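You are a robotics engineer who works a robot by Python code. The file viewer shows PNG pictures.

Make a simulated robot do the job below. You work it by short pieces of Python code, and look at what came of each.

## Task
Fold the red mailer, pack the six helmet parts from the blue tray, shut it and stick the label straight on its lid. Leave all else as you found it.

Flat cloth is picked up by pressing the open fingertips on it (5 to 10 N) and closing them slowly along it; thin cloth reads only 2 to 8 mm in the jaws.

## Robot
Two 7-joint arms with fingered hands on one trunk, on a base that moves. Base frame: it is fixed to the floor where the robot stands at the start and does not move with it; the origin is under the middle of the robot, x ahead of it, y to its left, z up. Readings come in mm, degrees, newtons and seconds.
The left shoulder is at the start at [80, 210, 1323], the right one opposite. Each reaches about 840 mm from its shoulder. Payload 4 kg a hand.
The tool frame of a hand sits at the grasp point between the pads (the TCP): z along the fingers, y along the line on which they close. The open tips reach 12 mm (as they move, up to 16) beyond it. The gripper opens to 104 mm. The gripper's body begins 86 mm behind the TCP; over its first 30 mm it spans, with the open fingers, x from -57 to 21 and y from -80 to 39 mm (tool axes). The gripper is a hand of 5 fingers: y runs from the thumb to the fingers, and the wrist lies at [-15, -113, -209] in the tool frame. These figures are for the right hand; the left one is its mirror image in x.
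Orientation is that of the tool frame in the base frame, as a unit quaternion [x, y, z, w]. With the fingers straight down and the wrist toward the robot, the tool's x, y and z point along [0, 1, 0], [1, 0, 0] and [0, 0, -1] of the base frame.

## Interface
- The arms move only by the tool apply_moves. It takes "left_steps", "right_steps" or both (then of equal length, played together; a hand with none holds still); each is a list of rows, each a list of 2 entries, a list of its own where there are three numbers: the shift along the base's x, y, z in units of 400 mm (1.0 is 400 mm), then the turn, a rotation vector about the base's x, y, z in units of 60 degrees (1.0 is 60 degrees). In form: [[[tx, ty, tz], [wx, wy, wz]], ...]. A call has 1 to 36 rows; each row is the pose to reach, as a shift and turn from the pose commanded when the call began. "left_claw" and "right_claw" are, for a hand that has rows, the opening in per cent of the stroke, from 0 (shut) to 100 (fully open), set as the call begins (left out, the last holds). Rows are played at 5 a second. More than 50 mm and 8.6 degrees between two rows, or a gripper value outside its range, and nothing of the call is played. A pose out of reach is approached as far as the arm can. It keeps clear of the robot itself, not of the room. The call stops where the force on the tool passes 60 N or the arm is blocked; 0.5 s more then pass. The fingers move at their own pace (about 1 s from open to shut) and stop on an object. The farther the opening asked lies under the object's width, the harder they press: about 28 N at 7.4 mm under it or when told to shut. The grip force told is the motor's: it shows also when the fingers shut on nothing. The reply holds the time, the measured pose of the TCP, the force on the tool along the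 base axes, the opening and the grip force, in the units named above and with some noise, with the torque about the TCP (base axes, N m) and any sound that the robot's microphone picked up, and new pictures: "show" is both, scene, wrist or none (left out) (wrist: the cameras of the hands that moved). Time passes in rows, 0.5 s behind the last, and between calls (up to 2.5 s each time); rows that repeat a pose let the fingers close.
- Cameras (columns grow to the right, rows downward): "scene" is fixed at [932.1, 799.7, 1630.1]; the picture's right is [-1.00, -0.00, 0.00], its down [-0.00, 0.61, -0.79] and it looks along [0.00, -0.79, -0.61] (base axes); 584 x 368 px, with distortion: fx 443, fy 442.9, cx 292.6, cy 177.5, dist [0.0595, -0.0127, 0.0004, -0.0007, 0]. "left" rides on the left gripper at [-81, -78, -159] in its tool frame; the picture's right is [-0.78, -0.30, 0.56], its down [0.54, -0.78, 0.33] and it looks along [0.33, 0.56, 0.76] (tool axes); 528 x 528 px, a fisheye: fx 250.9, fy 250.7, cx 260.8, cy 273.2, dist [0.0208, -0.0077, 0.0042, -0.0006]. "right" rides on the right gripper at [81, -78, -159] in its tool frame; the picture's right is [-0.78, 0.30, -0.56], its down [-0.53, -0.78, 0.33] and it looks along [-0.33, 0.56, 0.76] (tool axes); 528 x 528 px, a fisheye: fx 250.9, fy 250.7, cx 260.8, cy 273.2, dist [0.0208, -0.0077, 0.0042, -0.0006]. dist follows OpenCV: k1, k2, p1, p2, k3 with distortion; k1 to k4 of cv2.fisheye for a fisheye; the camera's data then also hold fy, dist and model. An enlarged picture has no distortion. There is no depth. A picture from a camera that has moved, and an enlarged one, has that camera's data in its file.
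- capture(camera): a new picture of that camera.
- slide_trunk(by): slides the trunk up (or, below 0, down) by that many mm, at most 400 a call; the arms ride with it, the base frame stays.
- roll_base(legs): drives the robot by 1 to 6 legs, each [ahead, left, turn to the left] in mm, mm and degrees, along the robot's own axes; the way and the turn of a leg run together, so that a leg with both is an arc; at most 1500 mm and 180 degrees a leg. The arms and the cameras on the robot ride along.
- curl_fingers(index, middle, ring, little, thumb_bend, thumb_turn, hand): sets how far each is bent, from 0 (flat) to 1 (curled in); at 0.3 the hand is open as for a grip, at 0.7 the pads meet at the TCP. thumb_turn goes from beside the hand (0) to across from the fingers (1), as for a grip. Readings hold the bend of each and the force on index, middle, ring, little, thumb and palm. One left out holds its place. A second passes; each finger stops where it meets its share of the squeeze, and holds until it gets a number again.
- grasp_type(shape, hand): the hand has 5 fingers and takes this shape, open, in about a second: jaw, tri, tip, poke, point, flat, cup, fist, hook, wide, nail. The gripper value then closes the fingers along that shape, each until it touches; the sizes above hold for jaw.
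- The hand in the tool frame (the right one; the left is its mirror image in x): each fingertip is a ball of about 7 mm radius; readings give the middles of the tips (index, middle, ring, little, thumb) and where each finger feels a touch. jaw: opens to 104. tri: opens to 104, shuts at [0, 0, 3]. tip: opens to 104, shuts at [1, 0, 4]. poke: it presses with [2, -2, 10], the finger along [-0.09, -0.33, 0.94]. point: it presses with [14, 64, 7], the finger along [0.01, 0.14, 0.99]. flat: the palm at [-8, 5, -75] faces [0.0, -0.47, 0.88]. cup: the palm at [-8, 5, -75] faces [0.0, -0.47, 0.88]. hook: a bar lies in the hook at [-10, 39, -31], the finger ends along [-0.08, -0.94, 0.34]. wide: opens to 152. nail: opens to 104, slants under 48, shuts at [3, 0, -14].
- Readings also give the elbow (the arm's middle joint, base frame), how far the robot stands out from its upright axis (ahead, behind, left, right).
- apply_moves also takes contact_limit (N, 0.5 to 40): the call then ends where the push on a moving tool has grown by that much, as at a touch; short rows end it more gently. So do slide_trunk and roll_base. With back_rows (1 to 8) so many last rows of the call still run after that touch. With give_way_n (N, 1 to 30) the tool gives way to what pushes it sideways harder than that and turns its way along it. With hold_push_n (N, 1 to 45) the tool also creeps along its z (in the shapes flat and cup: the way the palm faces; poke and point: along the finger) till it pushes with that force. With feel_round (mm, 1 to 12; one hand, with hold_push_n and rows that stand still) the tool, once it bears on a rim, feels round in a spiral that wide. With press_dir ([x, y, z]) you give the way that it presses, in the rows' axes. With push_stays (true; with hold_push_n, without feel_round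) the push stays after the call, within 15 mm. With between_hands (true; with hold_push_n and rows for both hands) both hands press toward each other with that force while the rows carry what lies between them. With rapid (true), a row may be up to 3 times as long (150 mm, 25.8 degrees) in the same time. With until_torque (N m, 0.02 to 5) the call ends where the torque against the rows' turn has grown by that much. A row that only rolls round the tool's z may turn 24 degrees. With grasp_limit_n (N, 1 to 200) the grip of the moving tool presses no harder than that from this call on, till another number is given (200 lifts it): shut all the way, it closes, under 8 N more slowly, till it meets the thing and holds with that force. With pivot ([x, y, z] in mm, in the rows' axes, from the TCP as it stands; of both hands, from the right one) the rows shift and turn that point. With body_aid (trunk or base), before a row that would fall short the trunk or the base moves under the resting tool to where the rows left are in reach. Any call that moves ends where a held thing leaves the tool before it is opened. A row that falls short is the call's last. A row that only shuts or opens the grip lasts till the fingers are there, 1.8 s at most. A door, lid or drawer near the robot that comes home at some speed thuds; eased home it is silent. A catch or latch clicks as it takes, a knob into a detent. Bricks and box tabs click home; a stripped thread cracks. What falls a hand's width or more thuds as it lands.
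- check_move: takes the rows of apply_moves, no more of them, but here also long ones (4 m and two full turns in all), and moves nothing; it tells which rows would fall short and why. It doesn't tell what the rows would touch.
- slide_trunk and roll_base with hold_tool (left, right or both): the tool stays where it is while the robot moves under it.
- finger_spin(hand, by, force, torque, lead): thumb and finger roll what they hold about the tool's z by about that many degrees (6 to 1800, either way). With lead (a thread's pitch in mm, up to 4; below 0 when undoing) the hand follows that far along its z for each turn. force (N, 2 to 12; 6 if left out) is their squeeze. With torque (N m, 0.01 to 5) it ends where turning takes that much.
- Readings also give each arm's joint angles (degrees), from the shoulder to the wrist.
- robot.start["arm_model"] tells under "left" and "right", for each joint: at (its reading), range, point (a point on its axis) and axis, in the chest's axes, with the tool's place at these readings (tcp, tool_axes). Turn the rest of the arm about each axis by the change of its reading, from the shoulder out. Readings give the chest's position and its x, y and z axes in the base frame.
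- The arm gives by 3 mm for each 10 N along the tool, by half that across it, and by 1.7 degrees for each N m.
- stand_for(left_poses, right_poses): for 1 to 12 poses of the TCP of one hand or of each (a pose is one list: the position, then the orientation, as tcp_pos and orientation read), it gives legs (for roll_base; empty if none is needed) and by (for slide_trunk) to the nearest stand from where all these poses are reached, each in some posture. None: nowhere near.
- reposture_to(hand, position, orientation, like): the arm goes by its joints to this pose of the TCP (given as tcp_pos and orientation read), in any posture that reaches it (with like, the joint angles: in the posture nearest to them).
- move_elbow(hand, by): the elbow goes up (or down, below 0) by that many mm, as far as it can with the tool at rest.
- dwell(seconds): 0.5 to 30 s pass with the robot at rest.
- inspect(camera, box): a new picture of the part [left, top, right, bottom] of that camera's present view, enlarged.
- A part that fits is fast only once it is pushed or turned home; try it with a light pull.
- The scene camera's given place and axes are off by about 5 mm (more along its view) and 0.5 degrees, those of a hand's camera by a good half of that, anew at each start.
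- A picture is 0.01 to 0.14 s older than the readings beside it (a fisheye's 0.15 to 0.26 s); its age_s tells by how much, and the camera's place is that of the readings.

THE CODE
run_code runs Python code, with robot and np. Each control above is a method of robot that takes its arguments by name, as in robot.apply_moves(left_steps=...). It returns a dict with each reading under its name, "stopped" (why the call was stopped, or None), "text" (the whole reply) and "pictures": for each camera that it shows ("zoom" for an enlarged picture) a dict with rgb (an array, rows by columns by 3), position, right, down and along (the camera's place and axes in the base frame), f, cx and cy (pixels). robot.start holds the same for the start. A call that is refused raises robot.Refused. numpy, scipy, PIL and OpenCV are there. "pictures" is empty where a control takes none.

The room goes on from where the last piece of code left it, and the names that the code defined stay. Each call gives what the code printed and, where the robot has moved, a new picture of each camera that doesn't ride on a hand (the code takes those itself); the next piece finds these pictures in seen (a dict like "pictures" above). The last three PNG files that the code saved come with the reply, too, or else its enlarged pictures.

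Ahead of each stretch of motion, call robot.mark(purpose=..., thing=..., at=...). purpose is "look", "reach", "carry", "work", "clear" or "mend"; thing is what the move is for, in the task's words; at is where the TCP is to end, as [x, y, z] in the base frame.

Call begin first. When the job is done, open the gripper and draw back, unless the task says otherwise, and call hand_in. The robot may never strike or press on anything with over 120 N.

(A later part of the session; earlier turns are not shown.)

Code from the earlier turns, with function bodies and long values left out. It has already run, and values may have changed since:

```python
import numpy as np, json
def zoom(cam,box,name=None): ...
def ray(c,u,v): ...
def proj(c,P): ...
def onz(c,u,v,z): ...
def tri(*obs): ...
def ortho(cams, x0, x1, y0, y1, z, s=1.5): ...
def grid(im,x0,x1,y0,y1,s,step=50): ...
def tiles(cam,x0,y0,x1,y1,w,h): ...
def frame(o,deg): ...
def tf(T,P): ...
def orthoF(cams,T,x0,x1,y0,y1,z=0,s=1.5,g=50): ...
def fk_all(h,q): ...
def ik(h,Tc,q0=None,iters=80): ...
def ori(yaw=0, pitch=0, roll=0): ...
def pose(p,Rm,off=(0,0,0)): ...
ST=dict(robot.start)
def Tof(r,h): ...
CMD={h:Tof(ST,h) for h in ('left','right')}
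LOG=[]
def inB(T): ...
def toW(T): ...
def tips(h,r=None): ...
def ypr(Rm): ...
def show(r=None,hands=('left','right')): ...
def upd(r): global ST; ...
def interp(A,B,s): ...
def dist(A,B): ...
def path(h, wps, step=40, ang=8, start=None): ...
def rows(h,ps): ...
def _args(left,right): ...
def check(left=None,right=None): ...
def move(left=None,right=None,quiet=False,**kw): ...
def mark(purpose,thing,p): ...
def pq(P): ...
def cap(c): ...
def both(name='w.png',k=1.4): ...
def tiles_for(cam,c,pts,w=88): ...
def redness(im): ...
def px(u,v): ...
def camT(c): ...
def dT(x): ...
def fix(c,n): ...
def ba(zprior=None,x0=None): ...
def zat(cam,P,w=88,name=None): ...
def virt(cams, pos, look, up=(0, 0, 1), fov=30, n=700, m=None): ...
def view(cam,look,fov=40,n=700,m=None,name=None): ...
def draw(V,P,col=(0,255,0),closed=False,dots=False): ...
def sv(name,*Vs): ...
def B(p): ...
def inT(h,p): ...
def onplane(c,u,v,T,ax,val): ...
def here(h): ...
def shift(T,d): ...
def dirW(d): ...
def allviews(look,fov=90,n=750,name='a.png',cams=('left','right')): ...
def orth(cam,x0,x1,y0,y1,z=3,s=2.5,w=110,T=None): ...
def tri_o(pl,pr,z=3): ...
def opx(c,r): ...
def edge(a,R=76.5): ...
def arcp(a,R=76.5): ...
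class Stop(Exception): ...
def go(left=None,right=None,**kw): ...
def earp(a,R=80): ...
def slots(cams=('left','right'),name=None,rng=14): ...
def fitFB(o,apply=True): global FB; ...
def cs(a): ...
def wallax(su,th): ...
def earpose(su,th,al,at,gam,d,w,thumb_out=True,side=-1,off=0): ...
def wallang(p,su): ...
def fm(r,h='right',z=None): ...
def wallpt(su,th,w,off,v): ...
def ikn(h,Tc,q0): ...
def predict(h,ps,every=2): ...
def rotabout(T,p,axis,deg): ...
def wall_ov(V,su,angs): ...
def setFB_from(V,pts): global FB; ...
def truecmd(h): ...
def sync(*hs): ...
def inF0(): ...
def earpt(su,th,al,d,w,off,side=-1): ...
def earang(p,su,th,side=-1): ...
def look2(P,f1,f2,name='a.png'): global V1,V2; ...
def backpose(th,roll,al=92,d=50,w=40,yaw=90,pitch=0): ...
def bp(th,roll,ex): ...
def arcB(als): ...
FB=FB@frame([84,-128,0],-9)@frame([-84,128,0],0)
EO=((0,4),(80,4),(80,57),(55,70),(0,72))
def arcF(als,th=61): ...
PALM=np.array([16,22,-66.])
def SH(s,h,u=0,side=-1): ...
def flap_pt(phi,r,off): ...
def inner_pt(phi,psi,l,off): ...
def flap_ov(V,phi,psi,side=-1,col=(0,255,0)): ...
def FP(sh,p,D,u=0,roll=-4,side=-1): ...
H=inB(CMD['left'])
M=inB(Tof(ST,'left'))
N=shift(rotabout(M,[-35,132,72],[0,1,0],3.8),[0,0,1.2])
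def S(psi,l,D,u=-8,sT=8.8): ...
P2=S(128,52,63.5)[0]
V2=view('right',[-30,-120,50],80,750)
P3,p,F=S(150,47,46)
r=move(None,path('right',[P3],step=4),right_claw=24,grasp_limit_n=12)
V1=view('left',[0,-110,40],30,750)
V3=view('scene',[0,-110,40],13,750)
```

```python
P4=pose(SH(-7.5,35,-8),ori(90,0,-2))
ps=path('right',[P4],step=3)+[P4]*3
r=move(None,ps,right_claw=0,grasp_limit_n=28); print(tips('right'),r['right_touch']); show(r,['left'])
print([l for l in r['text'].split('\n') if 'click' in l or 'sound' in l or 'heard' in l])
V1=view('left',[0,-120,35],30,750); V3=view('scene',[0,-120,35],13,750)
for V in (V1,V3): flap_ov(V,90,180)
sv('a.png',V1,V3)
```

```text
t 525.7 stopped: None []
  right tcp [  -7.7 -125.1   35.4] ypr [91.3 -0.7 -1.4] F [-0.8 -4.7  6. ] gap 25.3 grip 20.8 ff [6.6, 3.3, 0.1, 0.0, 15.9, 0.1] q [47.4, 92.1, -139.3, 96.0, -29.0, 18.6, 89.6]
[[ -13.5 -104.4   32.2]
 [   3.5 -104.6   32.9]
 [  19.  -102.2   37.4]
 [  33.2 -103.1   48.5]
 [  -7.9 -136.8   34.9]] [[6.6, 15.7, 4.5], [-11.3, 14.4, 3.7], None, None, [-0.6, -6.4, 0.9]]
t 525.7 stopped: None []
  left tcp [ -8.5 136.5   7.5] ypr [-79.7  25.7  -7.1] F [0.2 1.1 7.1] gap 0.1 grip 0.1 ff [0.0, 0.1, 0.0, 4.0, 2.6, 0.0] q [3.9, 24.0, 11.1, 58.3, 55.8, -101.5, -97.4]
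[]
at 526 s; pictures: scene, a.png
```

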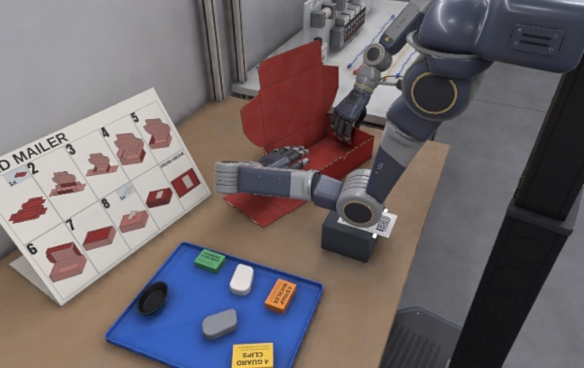

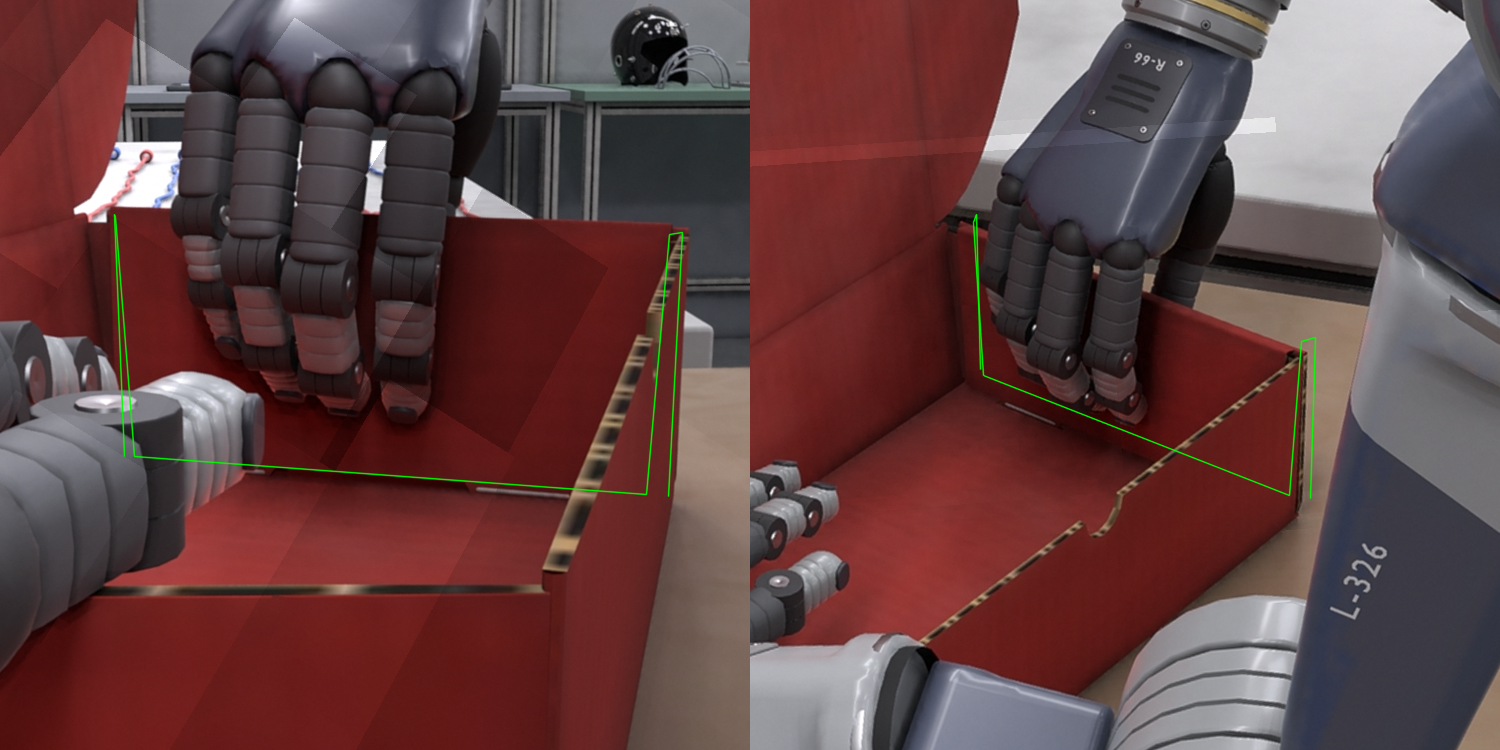

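```python
P5=pose(SH(-6,41,-8),ori(90,0,-2))
ps=path('right',[P5],step=2)+[P5]*3
r=move(None,ps); print(tips('right'),r['right_touch']); show(r,['left'])
print([l for l in r['text'].split('\n') if 'click' in l or 'sound' in l or 'heard' in l])
V1=view('left',[0,-120,25],30,750); V3=view('scene',[0,-120,25],11,750)
sv('a.png',V1,V3)
```

```text
t 529.1 stopped: None []
  right tcp [  -8.6 -124.6   42.9] ypr [91.4 -0.7 -1.3] F [-0.1  0.5 -0.3] gap 14.0 grip 27.8 ff [11.3, 6.4, 2.8, 0.0, 20.4, 0.1] q [47.6, 93.1, -139.0, 97.0, -28.7, 18.8, 89.8]
[[ -15.3 -109.8   39.2]
 [   2.6 -109.1   40.1]
 [  18.  -109.4   44.7]
 [  32.7 -108.9   55.5]
 [  -9.1 -128.9   42.8]] [[7.2, 10.6, 3.5], [-11.1, 9.7, 3.1], [-27.3, 8.6, -1.0], None, [1.0, 0.9, 0.5]]
t 529.1 stopped: None []
  left tcp [ -8.7 137.5   7.2] ypr [-79.5  25.7  -7.2] F [-0.6  0.5  7.5] gap 0.1 grip 0.0 ff [0.0, 0.0, 0.0, 3.1, 3.5, 0.0] q [4.0, 24.0, 11.1, 58.4, 55.8, -101.5, -97.3]
[]
at 529 s; pictures: scene, a.png
```

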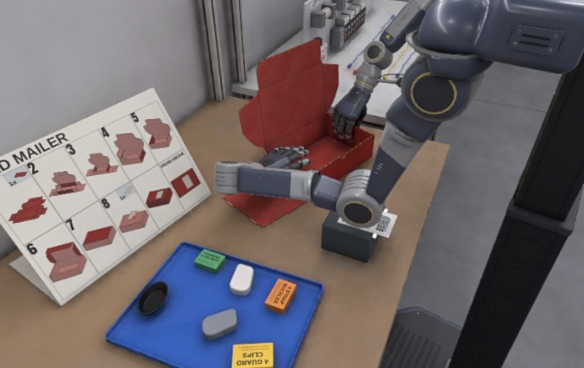

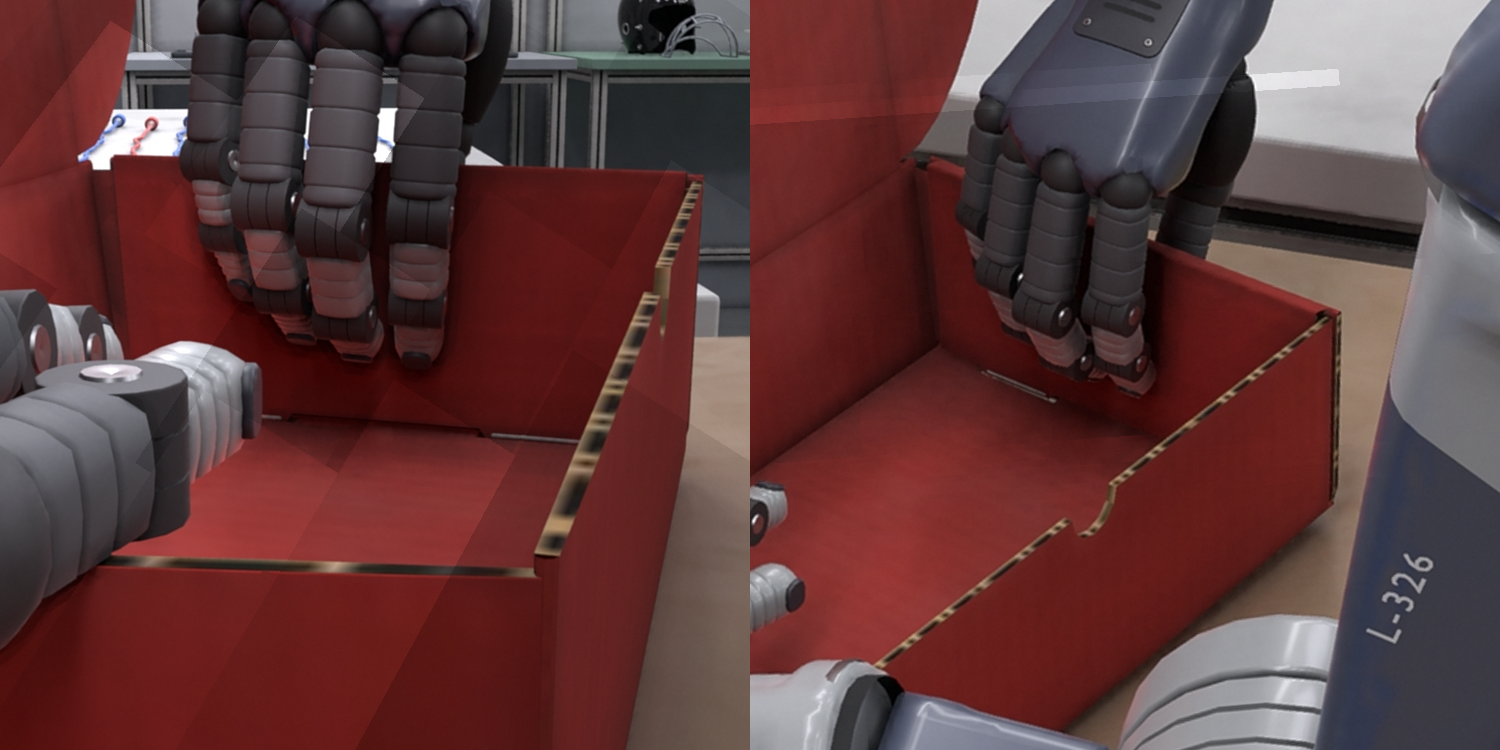

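```python
def snd(r): print('SOUND:',[l for l in r['text'].split('\n') if any(w in l for w in ('click','sound','heard','thud','crack'))])
P6=pose(SH(-7,29,-8),ori(90,0,-2))
ps=path('right',[P6],step=2.5)+[P6]*2
r=move(None,ps); print(tips('right'),r['right_touch']); show(r,['left']); snd(r)
V1=view('left',[0,-115,20],28,750); V3=view('scene',[0,-115,25],11,750)
sv('a.png',V1,V3)
```

```text
!! off right 6.5 1.6
t 531.1 stopped: None []
  right tcp [  -9.2 -125.2   35.3] ypr [91.4 -0.4 -1.5] F [-0.9 -4.2 15.2] gap 13.3 grip 28.0 ff [11.3, 6.5, 2.8, 0.1, 24.3, 0.0] q [47.6, 91.6, -139.2, 95.8, -28.9, 18.7, 89.0]
[[ -16.3 -110.8   32.2]
 [   1.4 -110.5   32. ]
 [  17.4 -110.    37.3]
 [  32.7 -110.3   48.3]
 [ -10.  -129.7   34.1]] [[6.6, 10.3, 2.9], [-11.4, 8.6, 2.2], [-26.8, 9.2, -1.1], None, [1.5, 1.1, 1.5]]
t 531.1 stopped: None []
  left tcp [ -9.1 136.6   7.6] ypr [-79.7  25.7  -7.1] F [ 1.2 -0.8  7.1] gap 0.1 grip 0.1 ff [0.0, 0.0, 0.0, 4.3, 2.6, 0.2] q [3.9, 24.2, 11.0, 58.1, 55.7, -101.4, -97.4]
SOUND: []
at 531 s; pictures: scene, a.png
```

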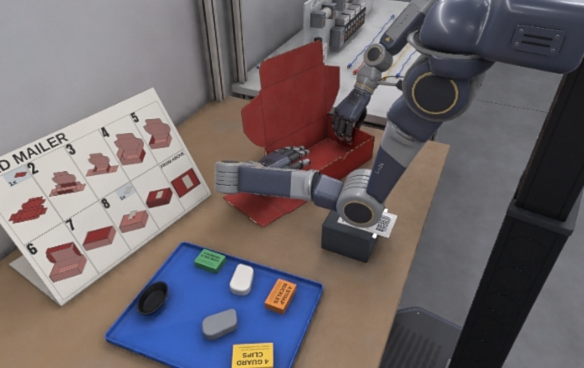

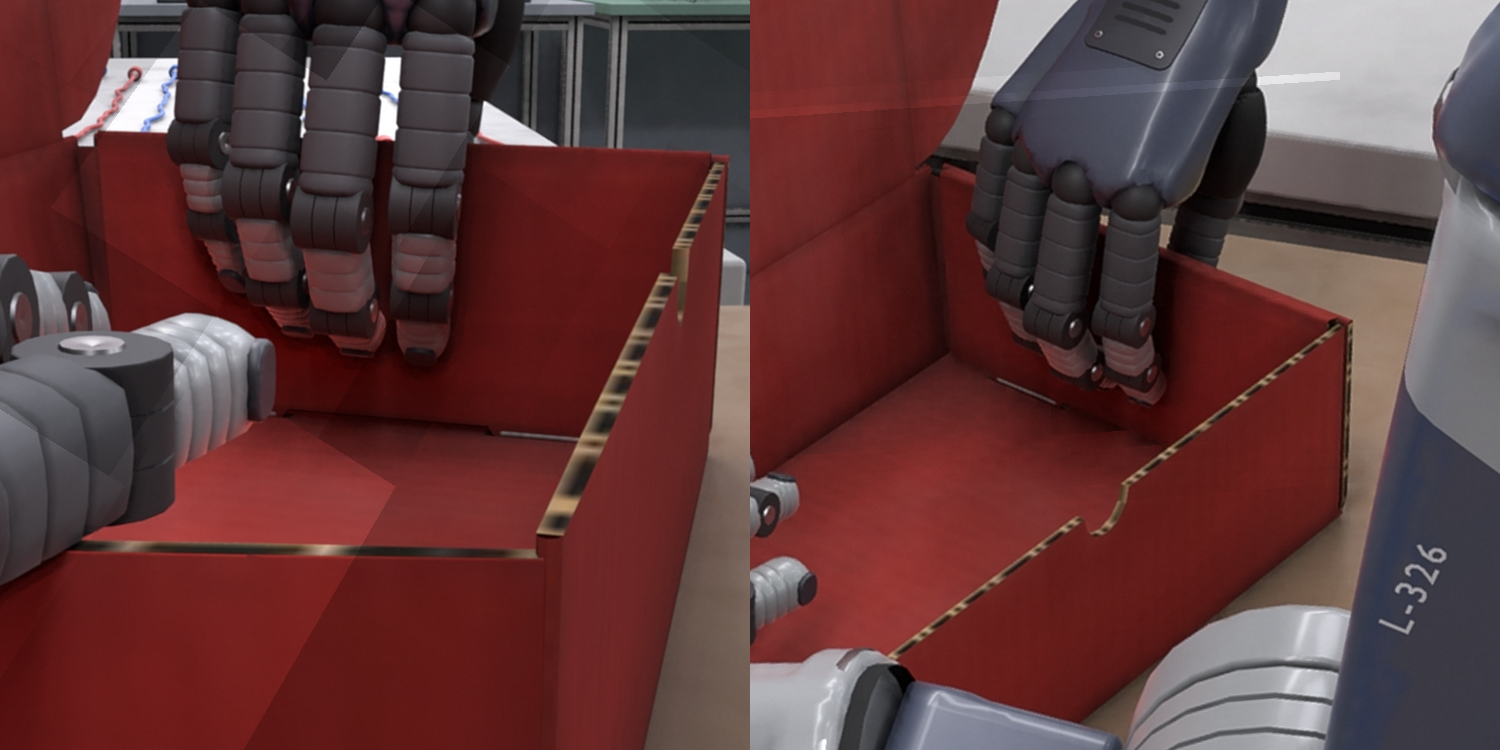

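```python
V1=view('left',[-20,-115,5],14,750); V3=view('scene',[50,-112,10],4.5,750)
sv('a.png',V1,V3)
V2=view('right',[-82,-120,60],45,750); V4=view('scene',[-80,-118,50],5.5,750)
sv('b.png',V2,V4)
```

```text
at 531 s; pictures: a.png, b.png
```

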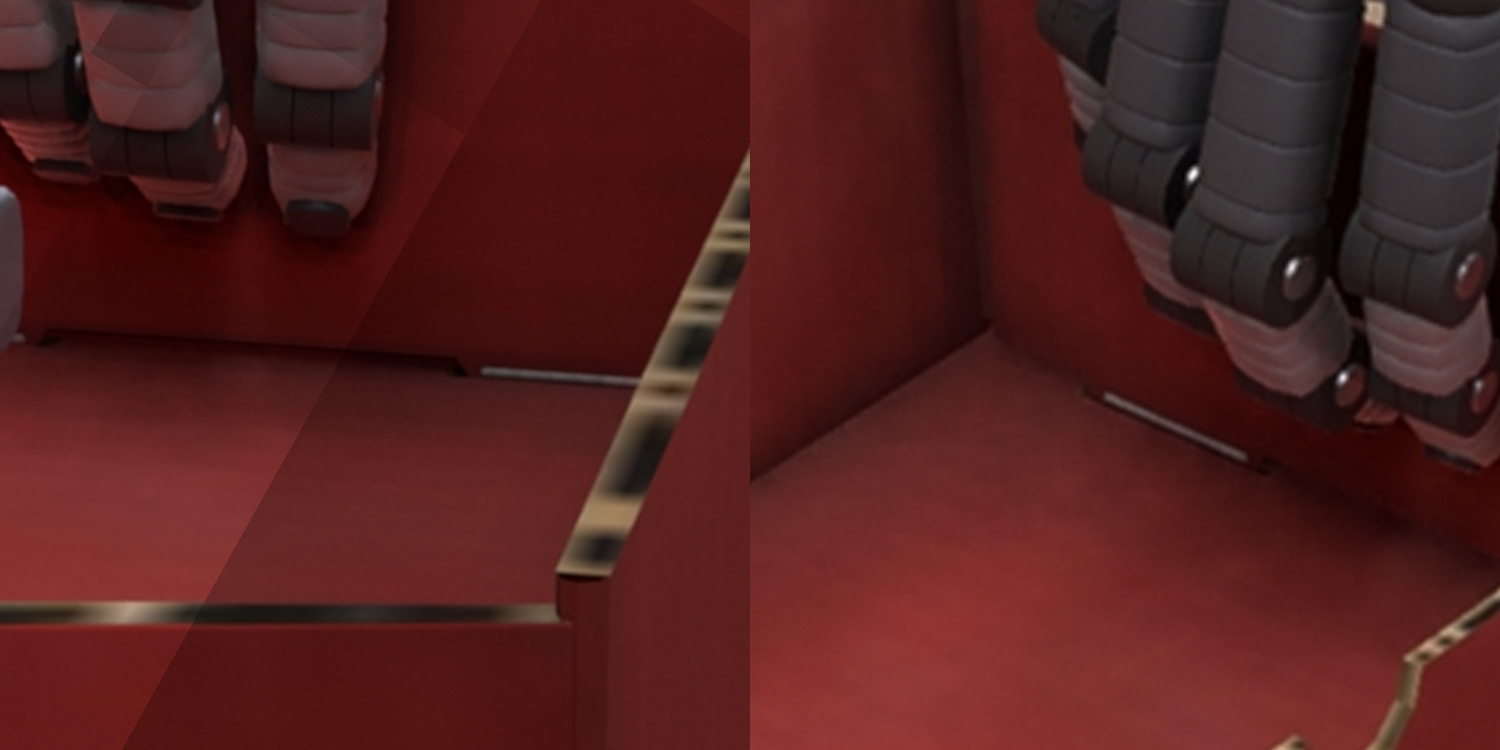

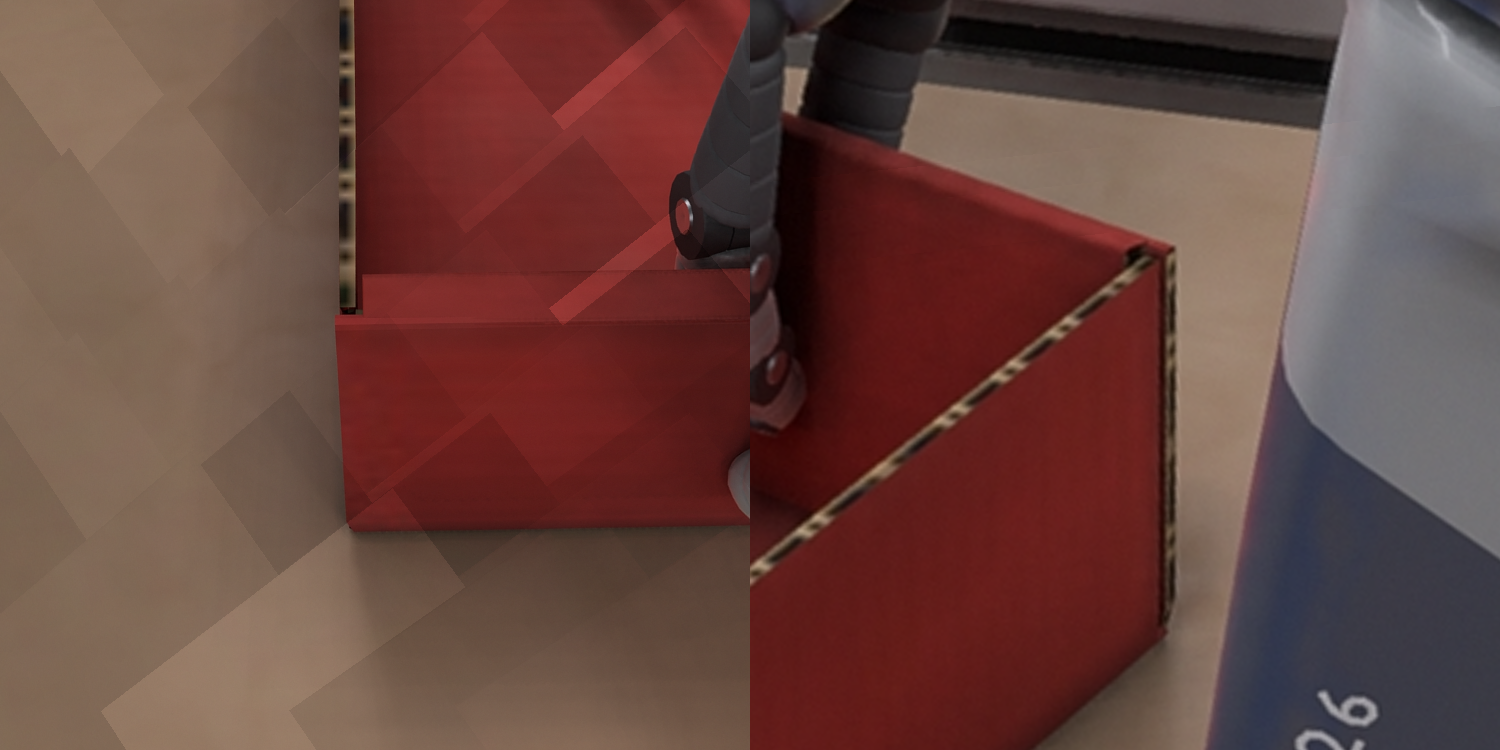

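```python
P7=pose(SH(-10,33,-8),ori(90,0,-2))
r=move(None,[P6,interp(P6,P7,.5),P7],right_claw=24); print(tips('right'),r['right_touch']); show(r,['left']); snd(r)
V1=view('left',[-20,-115,5],14,750); V3=view('scene',[20,-112,30],9,750)
sv('a.png',V1,V3)
```

```text
t 534.1 stopped: None []
  right tcp [  -7.6 -120.8   33.7] ypr [91.4 -0.4 -1.4] F [-0.5  0.6 -0.4] gap 24.9 grip 0.1 ff [0.1, 0.0, 0.0, 0.0, 0.2, 0.1] q [47.1, 91.3, -139.4, 95.7, -28.7, 18.2, 89.1]
Traceback (most recent call last):
  File "code124", line 2, in <module>
    r=move(None,[P6,interp(P6,P7,.5),P7],right_claw=24); print(tips('right'),r['right_touch']); show(r,['left']); snd(r)
                                                                             ~^^^^^^^^^^^^^^^
KeyError: 'right_touch'
at 534 s; pictures: scene
```

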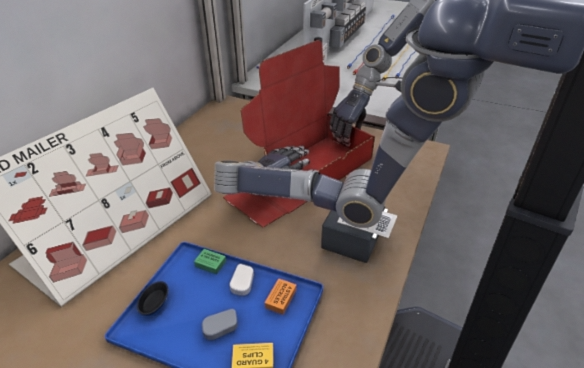

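```python
r=LOG[-1]; snd(r); show(ST,['left']); print(tips('right'))
V1=view('left',[-20,-115,5],14,750); V3=view('scene',[20,-112,30],9,750)
sv('a.png',V1,V3)
V2=view('right',[-20,-120,60],70,1000,750); 
for v,col in ((-125,(0,255,0)),(-116,(255,255,0))): draw(V2,[[-84,v,79],[84,v,79]],col)
draw(V2,[[-84,-125,0],[84,-125,0]],(0,255,255)); draw(V2,[[-85.5,-125,0],[-85.5,-125,79],[-85.5,0,79]],(0,255,255))
sv('b.png',V2)
```

```text
SOUND: []
t 534.1 stopped: None []
  left tcp [ -8.5 137.1   7.3] ypr [-79.7  25.7  -7.1] F [1.1 0.3 5.7] gap 0.1 grip 0.0 ff [0.0, 0.0, 0.1, 3.8, 2.4, 0.3] q [3.9, 24.0, 11.1, 58.4, 55.7, -101.5, -97.4]
[[ -14.  -102.1   29.4]
 [   3.1 -101.6   30.2]
 [  18.6 -100.    34.1]
 [  34.7  -97.4   46.5]
 [  -7.  -140.8   31.2]]
at 534 s; pictures: a.png, b.png
```

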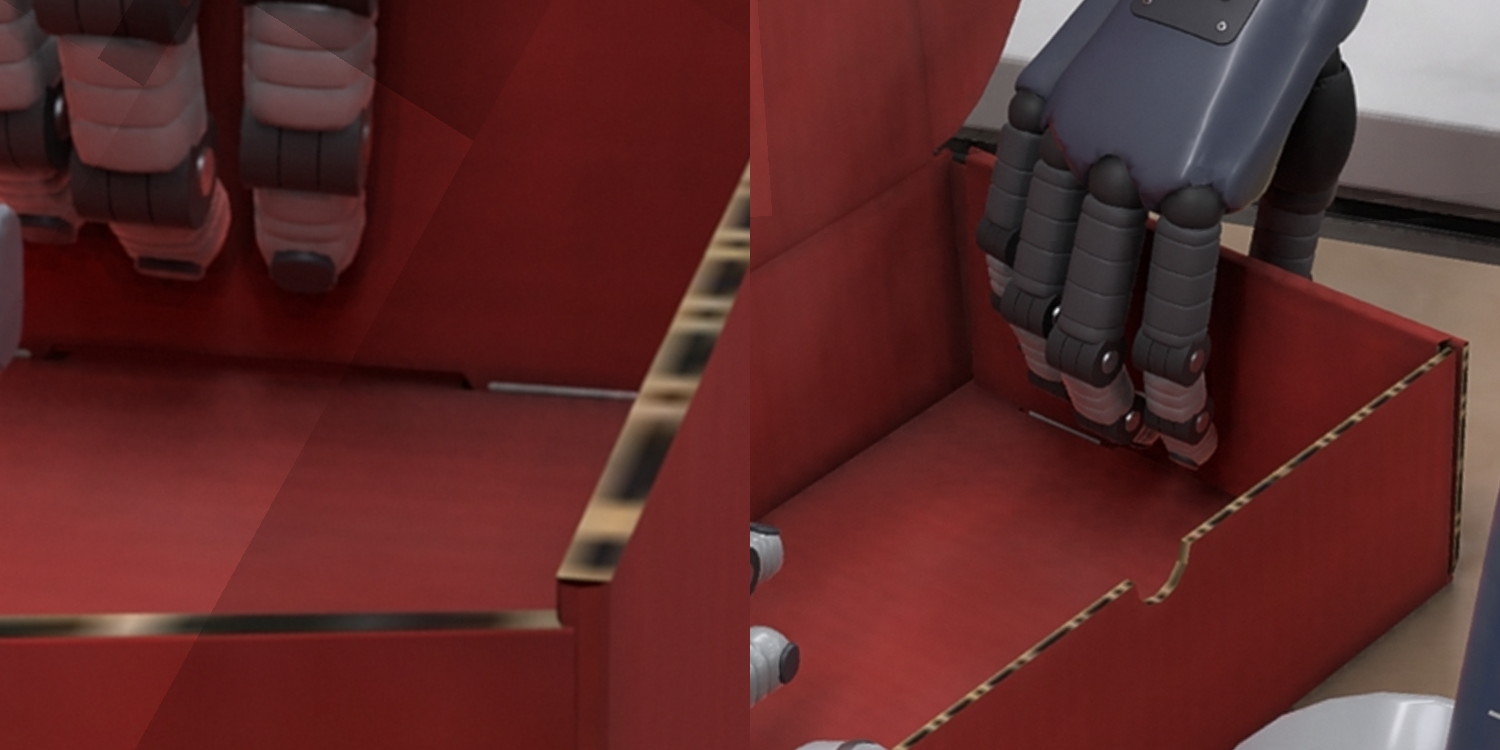

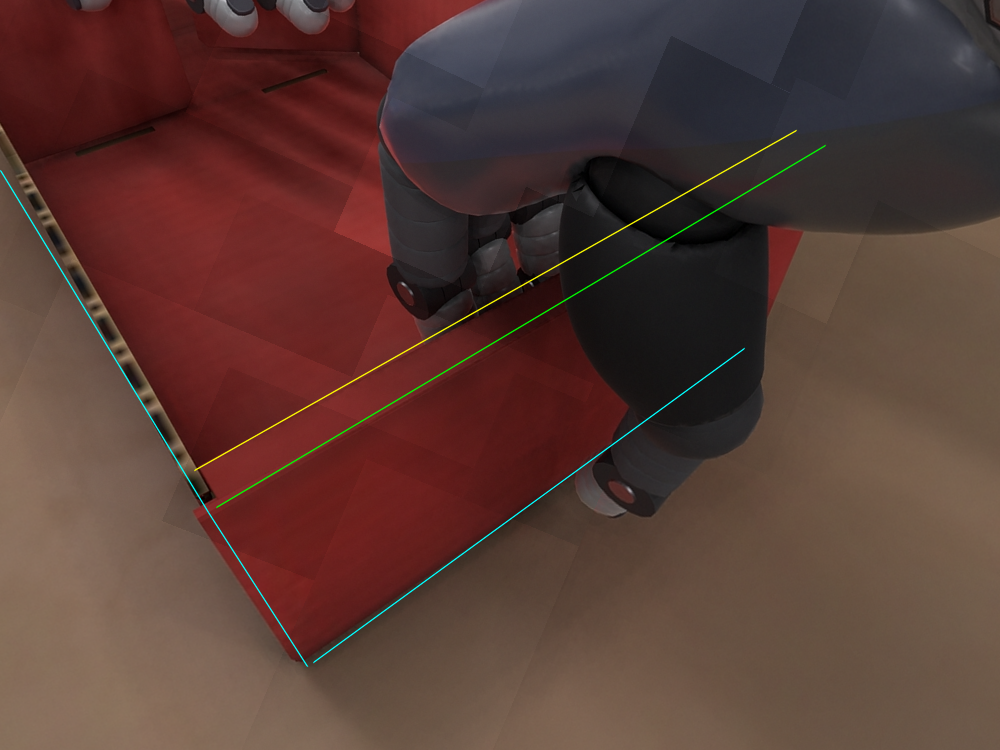

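```python
FB=FB@frame([-2,8,0],0); sync('right')
up=pose(SH(-3,98,-3),ori(90,0,0)); top=pose(SH(1.5,98,2),ori(90,0,0)); dn=pose(SH(1.5,93.5,2),ori(90,0,0))
mark('work','top of the right wall (press the tabs home)',dn)
r=go(None,path('right',[(up,24)]))
r=go(None,[top,top,dn],right_claw=0); print(tips('right'))
r=move(None,[dn]*8,hold_push_n=25,press_dir=[0,0,-1]); snd(r); print(tips('right'),r.get('right_touch')); show(r,['left'])
V1=view('left',[-20,-122,40],24,750); V3=view('scene',[20,-122,40],10,750)
sv('a.png',V1,V3)
```

```text
t 536.4 stopped: None []
  right tcp [  -1.7 -129.3   98.5] ypr [89.7 -0.1 -0.4] F [0.8 0.3 0.4] gap 24.9 grip 0.2 ff [0.0, 0.1, 0.0, 0.0, 0.0, 0.0] q [61.9, 83.2, -115.6, 101.7, -70.4, 39.6, 124.4]
t 537.6 stopped: None []
  right tcp [   3.  -133.6   94.2] ypr [89.9 -0.1 -0.3] F [-0.2 -0.2 -0.5] gap 0.0 grip 14.7 ff [0.1, 0.0, 0.1, 0.0, 0.1, 0.0] q [62.1, 82.4, -115.6, 100.2, -69.8, 40.2, 122.5]
[[  -3.  -129.9   90.1]
 [  14.1 -130.7   89.6]
 [  29.5 -130.4   93.7]
 [  45.1 -128.3  105.9]
 [   2.8 -141.7   90.8]]
t 539.7 stopped: None [('heard', 'click, click')]
  right tcp [   5.6 -130.3   89.8] ypr [89.4  0.5 -0.5] F [ 3.9  0.6 24.1] gap 0.0 grip 27.8 ff [0.0, 0.1, 0.0, 0.0, 0.0, 0.0] q [61.8, 81.7, -115.7, 99.2, -69.5, 39.7, 121.8]
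SOUND: ['heard: click, click']
[[  -0.1 -130.9   86.5]
 [  15.1 -128.9   85.9]
 [  32.2 -127.3   89.5]
 [  47.7 -125.4  101.7]
 [   7.7 -131.5   89. ]] None
t 539.7 stopped: None [('heard', 'click, click')]
  left tcp [ -7.  129.    7.2] ypr [-79.7  25.8  -7. ] F [2.1 0.  5.8] gap 0.1 grip 0.0 ff [0.0, 0.0, 0.0, 3.7, 1.8, 0.8] q [3.8, 24.2, 11.2, 57.7, 55.4, -101.3, -97.9]
at 540 s; pictures: scene, a.png
```

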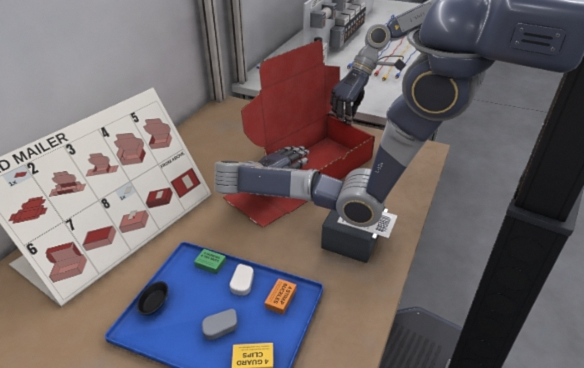

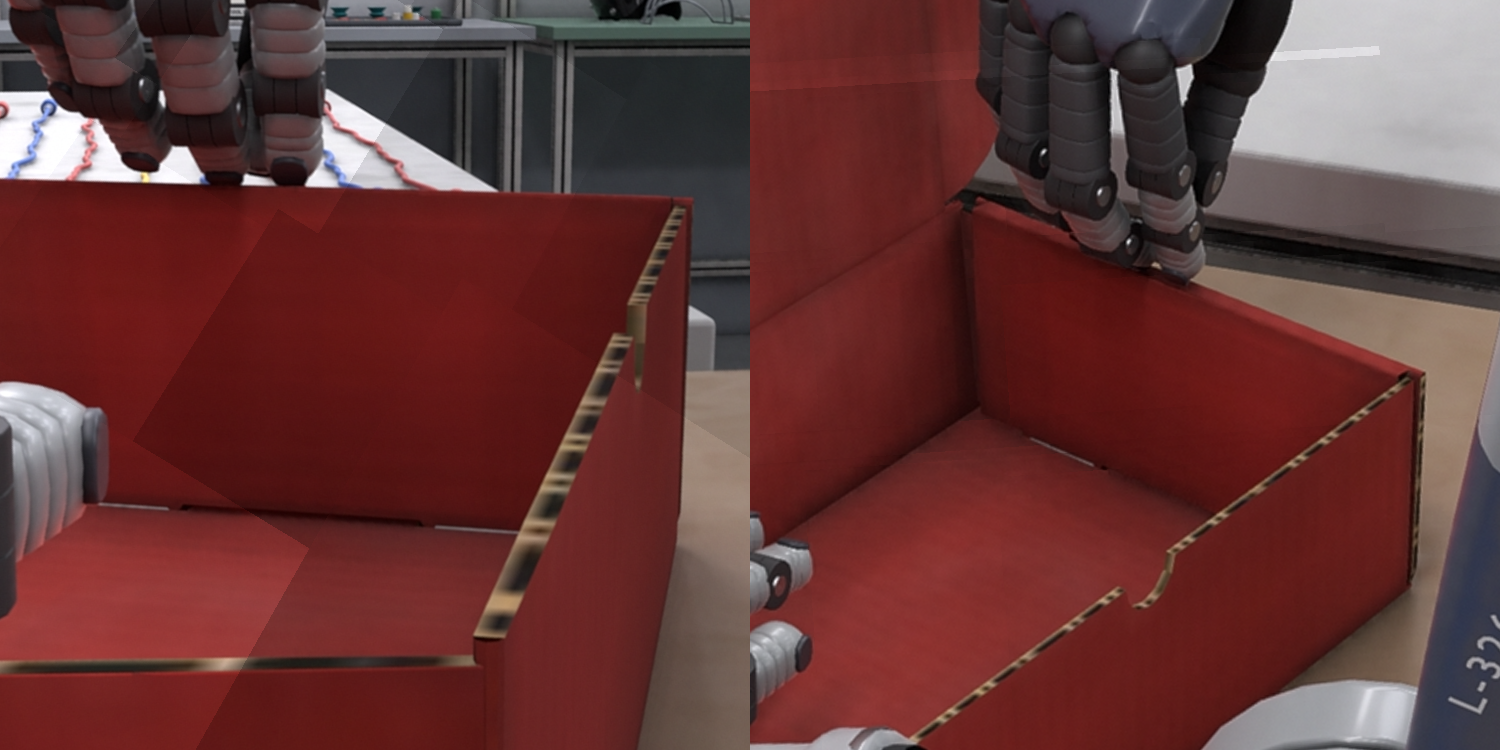

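```python
Sc=fix(cap('scene'),'scene')
V3=view('scene',[-60,430,60],42,1300,850); sv('a.png',V3)
for p in ((212,196),(62,304),(183,242),(322,284),(106,338)): print(p,onplane(Sc,*p,FB,2,0).round(0))
print(inF0())
```

```text
(212, 196) [116. 302.   0.]
(62, 304) [ 63. 715.  -0.]
(183, 242) [ 32. 451.   0.]
(322, 284) [-282.  320.   -0.]
(106, 338) [-71. 693.   0.]
(array([-36.9, -19.6,  -3.5]), np.float64(-9.8))
at 540 s; pictures: a.png
```

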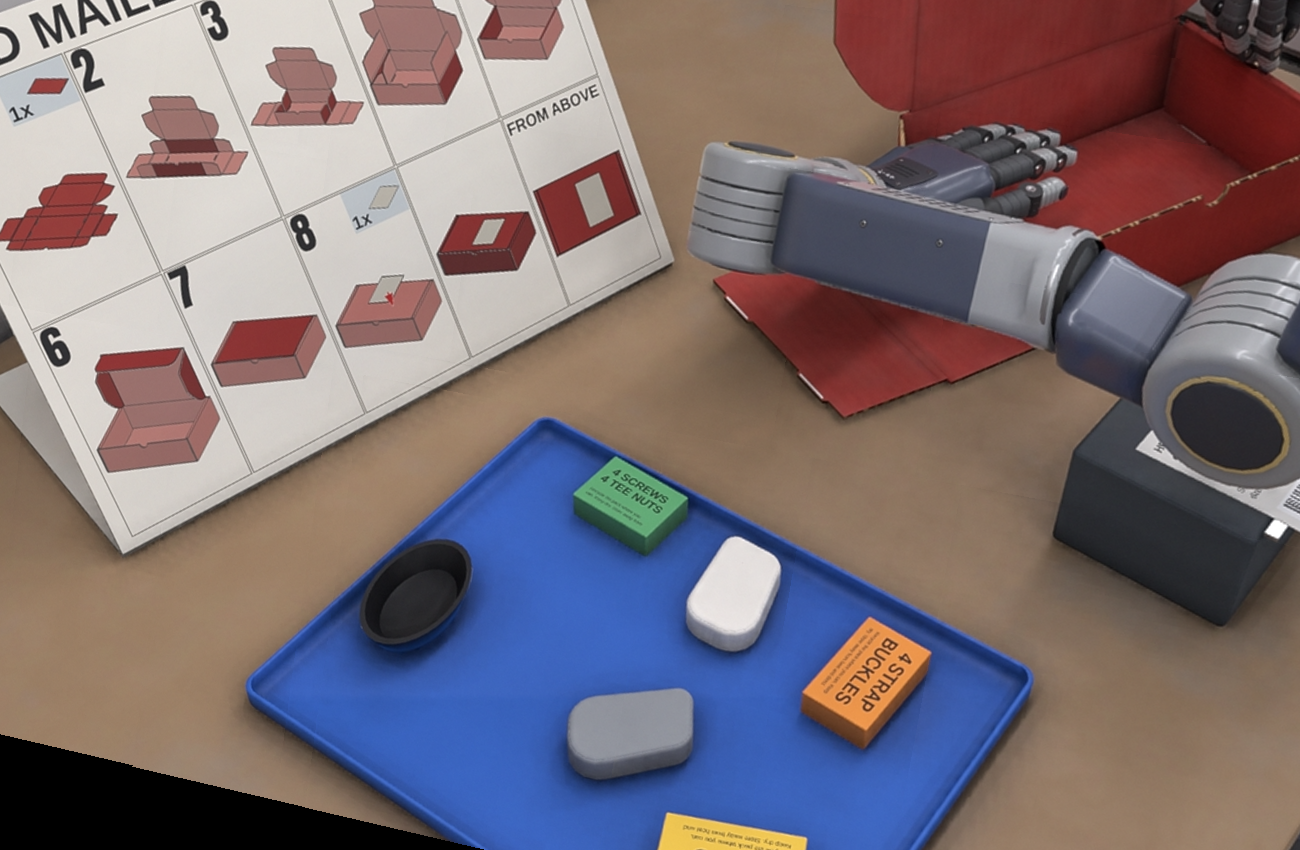

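```python
sync(); C=inB(CMD['right']); H=inB(CMD['left']); print(C[:3,3],H[:3,3])
Rp=ori(90,0,-14)
hovL=pose([-22,152,150],ori(-72,24,0),PALM)
pinch=pose(SH(-3,36,0),Rp)
mark('reach','right wall of the mailer (to hold the box)',pinch)
upR=pose(SH(-1,100,2),ori(90,0,-4))
r=go([shift(H,[0,0,12]),shift(H,[0,2,32])],[interp(C,upR,.6),upR])
pr=[upR]+path('right',[(pose(SH(-3,90,1),ori(90,0,-8)),12),(pinch,20)])
pl=path('left',[hovL],step=14)
r=go(pl,pr,right_claw=34)
r=go(None,[pinch]*2,right_claw=0,grasp_limit_n=28); print(tips('right'))
r=upd(robot.grasp_type(shape='jaw',hand='left')); show(r); print(tips('left'))
o=slots(rng=14); print([(x[0],float(x[1]),float(x[2]),x[3],x[4],x[5]) for x in o])
V1=view('left',[0,128,40],70,750); V2=view('scene',[0,130,40],16,750)
for V in (V1,V2):
    for su in (1,-1):
        for al,col in ((90,(0,255,0)),(70,(255,255,0))): draw(V,[earpt(su,88,al,d,w,0,1) for d,w in EO],col)
sv('a.png',V1,V2)
```

```text
[   3.5 -133.5   80.7] [ -7.  129.2   5.8]
!! off left 4.1 1.0
t 541.4 stopped: None []
  left tcp [ -9.4 128.   37.8] ypr [-79.7  25.8  -7.7] F [ 0.2 -0.2  0.2] gap 0.1 grip 0.2 ff [0.0, 0.1, 0.0, 0.0, 0.0, 0.1] q [3.4, 23.4, 11.6, 64.6, 56.7, -104.9, -92.2]
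  right tcp [   2.2 -131.2  101. ] ypr [89.7 -0.4 -3.9] F [ 0.6 -0.4  0.2] gap 0.0 grip 28.5 ff [0.0, 0.0, 0.1, 0.0, 0.0, 0.0] q [62.6, 85.0, -117.1, 104.3, -73.7, 35.4, 126.2]
t 542.9 stopped: None []
  left tcp [-35.8 138.6  79.9] ypr [-71.5  24.7  -0.8] F [-1.   0.   0.1] gap 0.1 grip 0.0 ff [0.1, 0.0, 0.1, 0.0, 0.0, 0.0] q [3.5, 12.6, 14.2, 87.5, 60.0, -103.7, -85.5]
  right tcp [  -0.  -128.5   33.7] ypr [ 89.6  -0.5 -14. ] F [ 0.1  0.2 -0.3] gap 35.9 grip 0.0 ff [0.1, 0.0, 0.1, 0.0, 0.0, 0.0] q [60.8, 79.7, -130.3, 103.7, -98.8, 16.7, 138.0]
t 545.0 stopped: None []
  right tcp [  -0.1 -128.6   34. ] ypr [ 89.5  -0.4 -13.8] F [-0.1  0.1 -0.3] gap 2.8 grip 27.8 ff [16.7, 6.6, 0.7, 0.0, 24.0, 0.0] q [60.8, 79.8, -130.2, 103.7, -98.5, 16.7, 137.8]
[[  -3.7 -117.9   29.5]
 [  11.4 -121.6   32.9]
 [  25.9 -124.6   41.7]
 [  37.7 -124.5   56.7]
 [  -2.2 -137.1   32.1]]
t 545.9 stopped: None []
  left tcp [-36.1 138.4  79.7] ypr [-71.6  24.7  -0.8] F [0.1 0.5 0.4] gap 97.8 grip 0.0 ff [0.0, 0.0, 0.0, 0.0, 0.1, 0.1] q [3.5, 12.6, 14.2, 87.5, 60.0, -103.8, -85.5]
  right tcp [   0.1 -128.7   34. ] ypr [ 89.5  -0.4 -13.9] F [0.6 0.1 1. ] gap 3.0 grip 27.5 ff [17.6, 6.4, 0.9, 0.0, 24.8, 0.0] q [60.9, 79.7, -130.2, 103.7, -98.7, 16.7, 138.0]
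[[-23.9  83.9 103.2]
 [ -6.7  85.9 102.8]
 [  9.   90.9 108.3]
 [ 20.9 110.7 122.9]
 [-58.7 178.3  54.2]]
[]
at 562 s; pictures: scene, a.png
```

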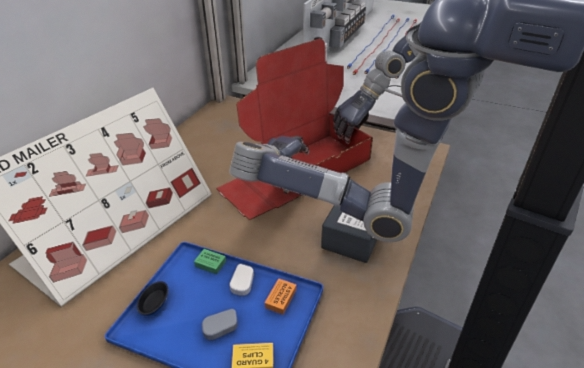

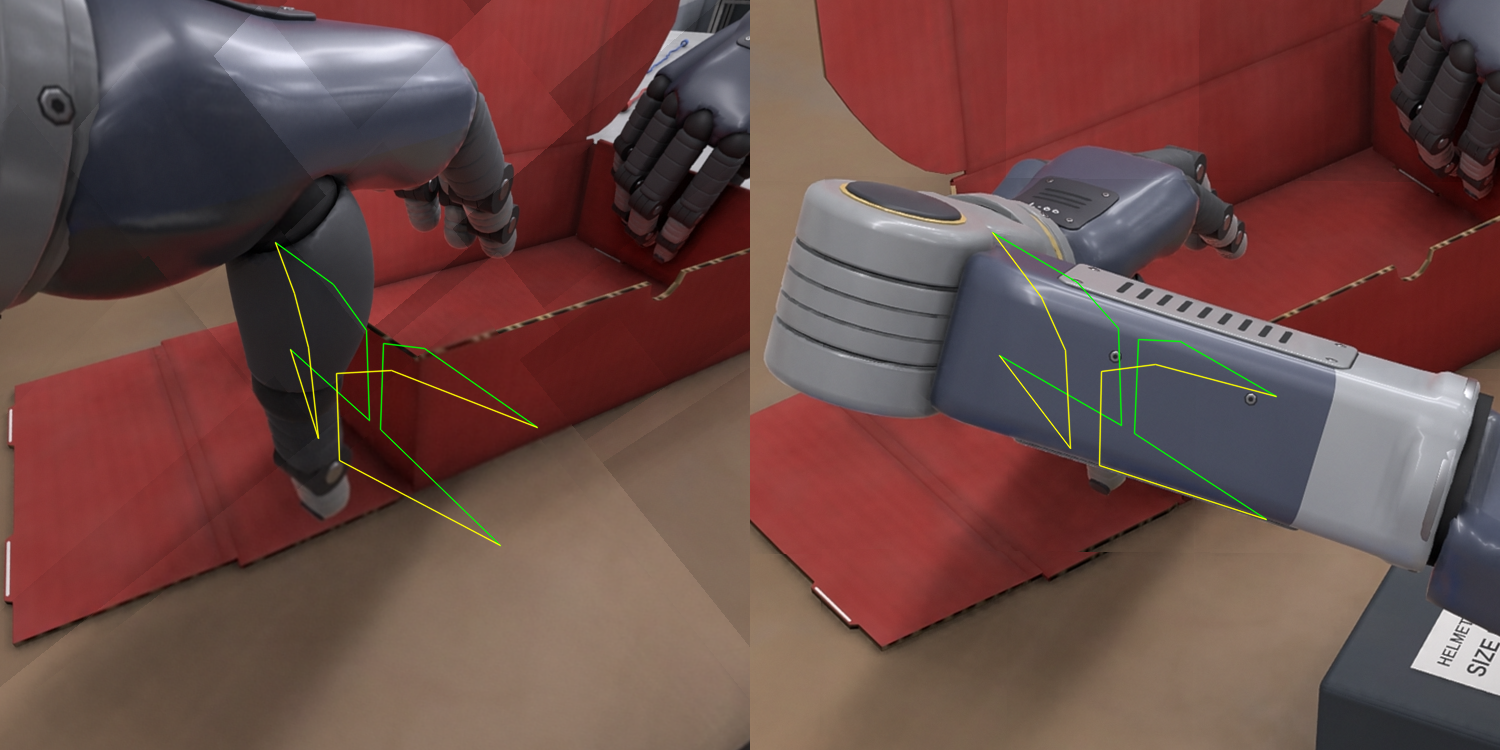

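```python
V1=view('left',[40,100,20],100,750); V2=view('right',[0,20,20],80,750); sv('a.png',V1,V2)
V3=view('scene',[40,80,50],30,1200,800); sv('b.png',V3)
```

```text
at 587 s; pictures: a.png, b.png
```

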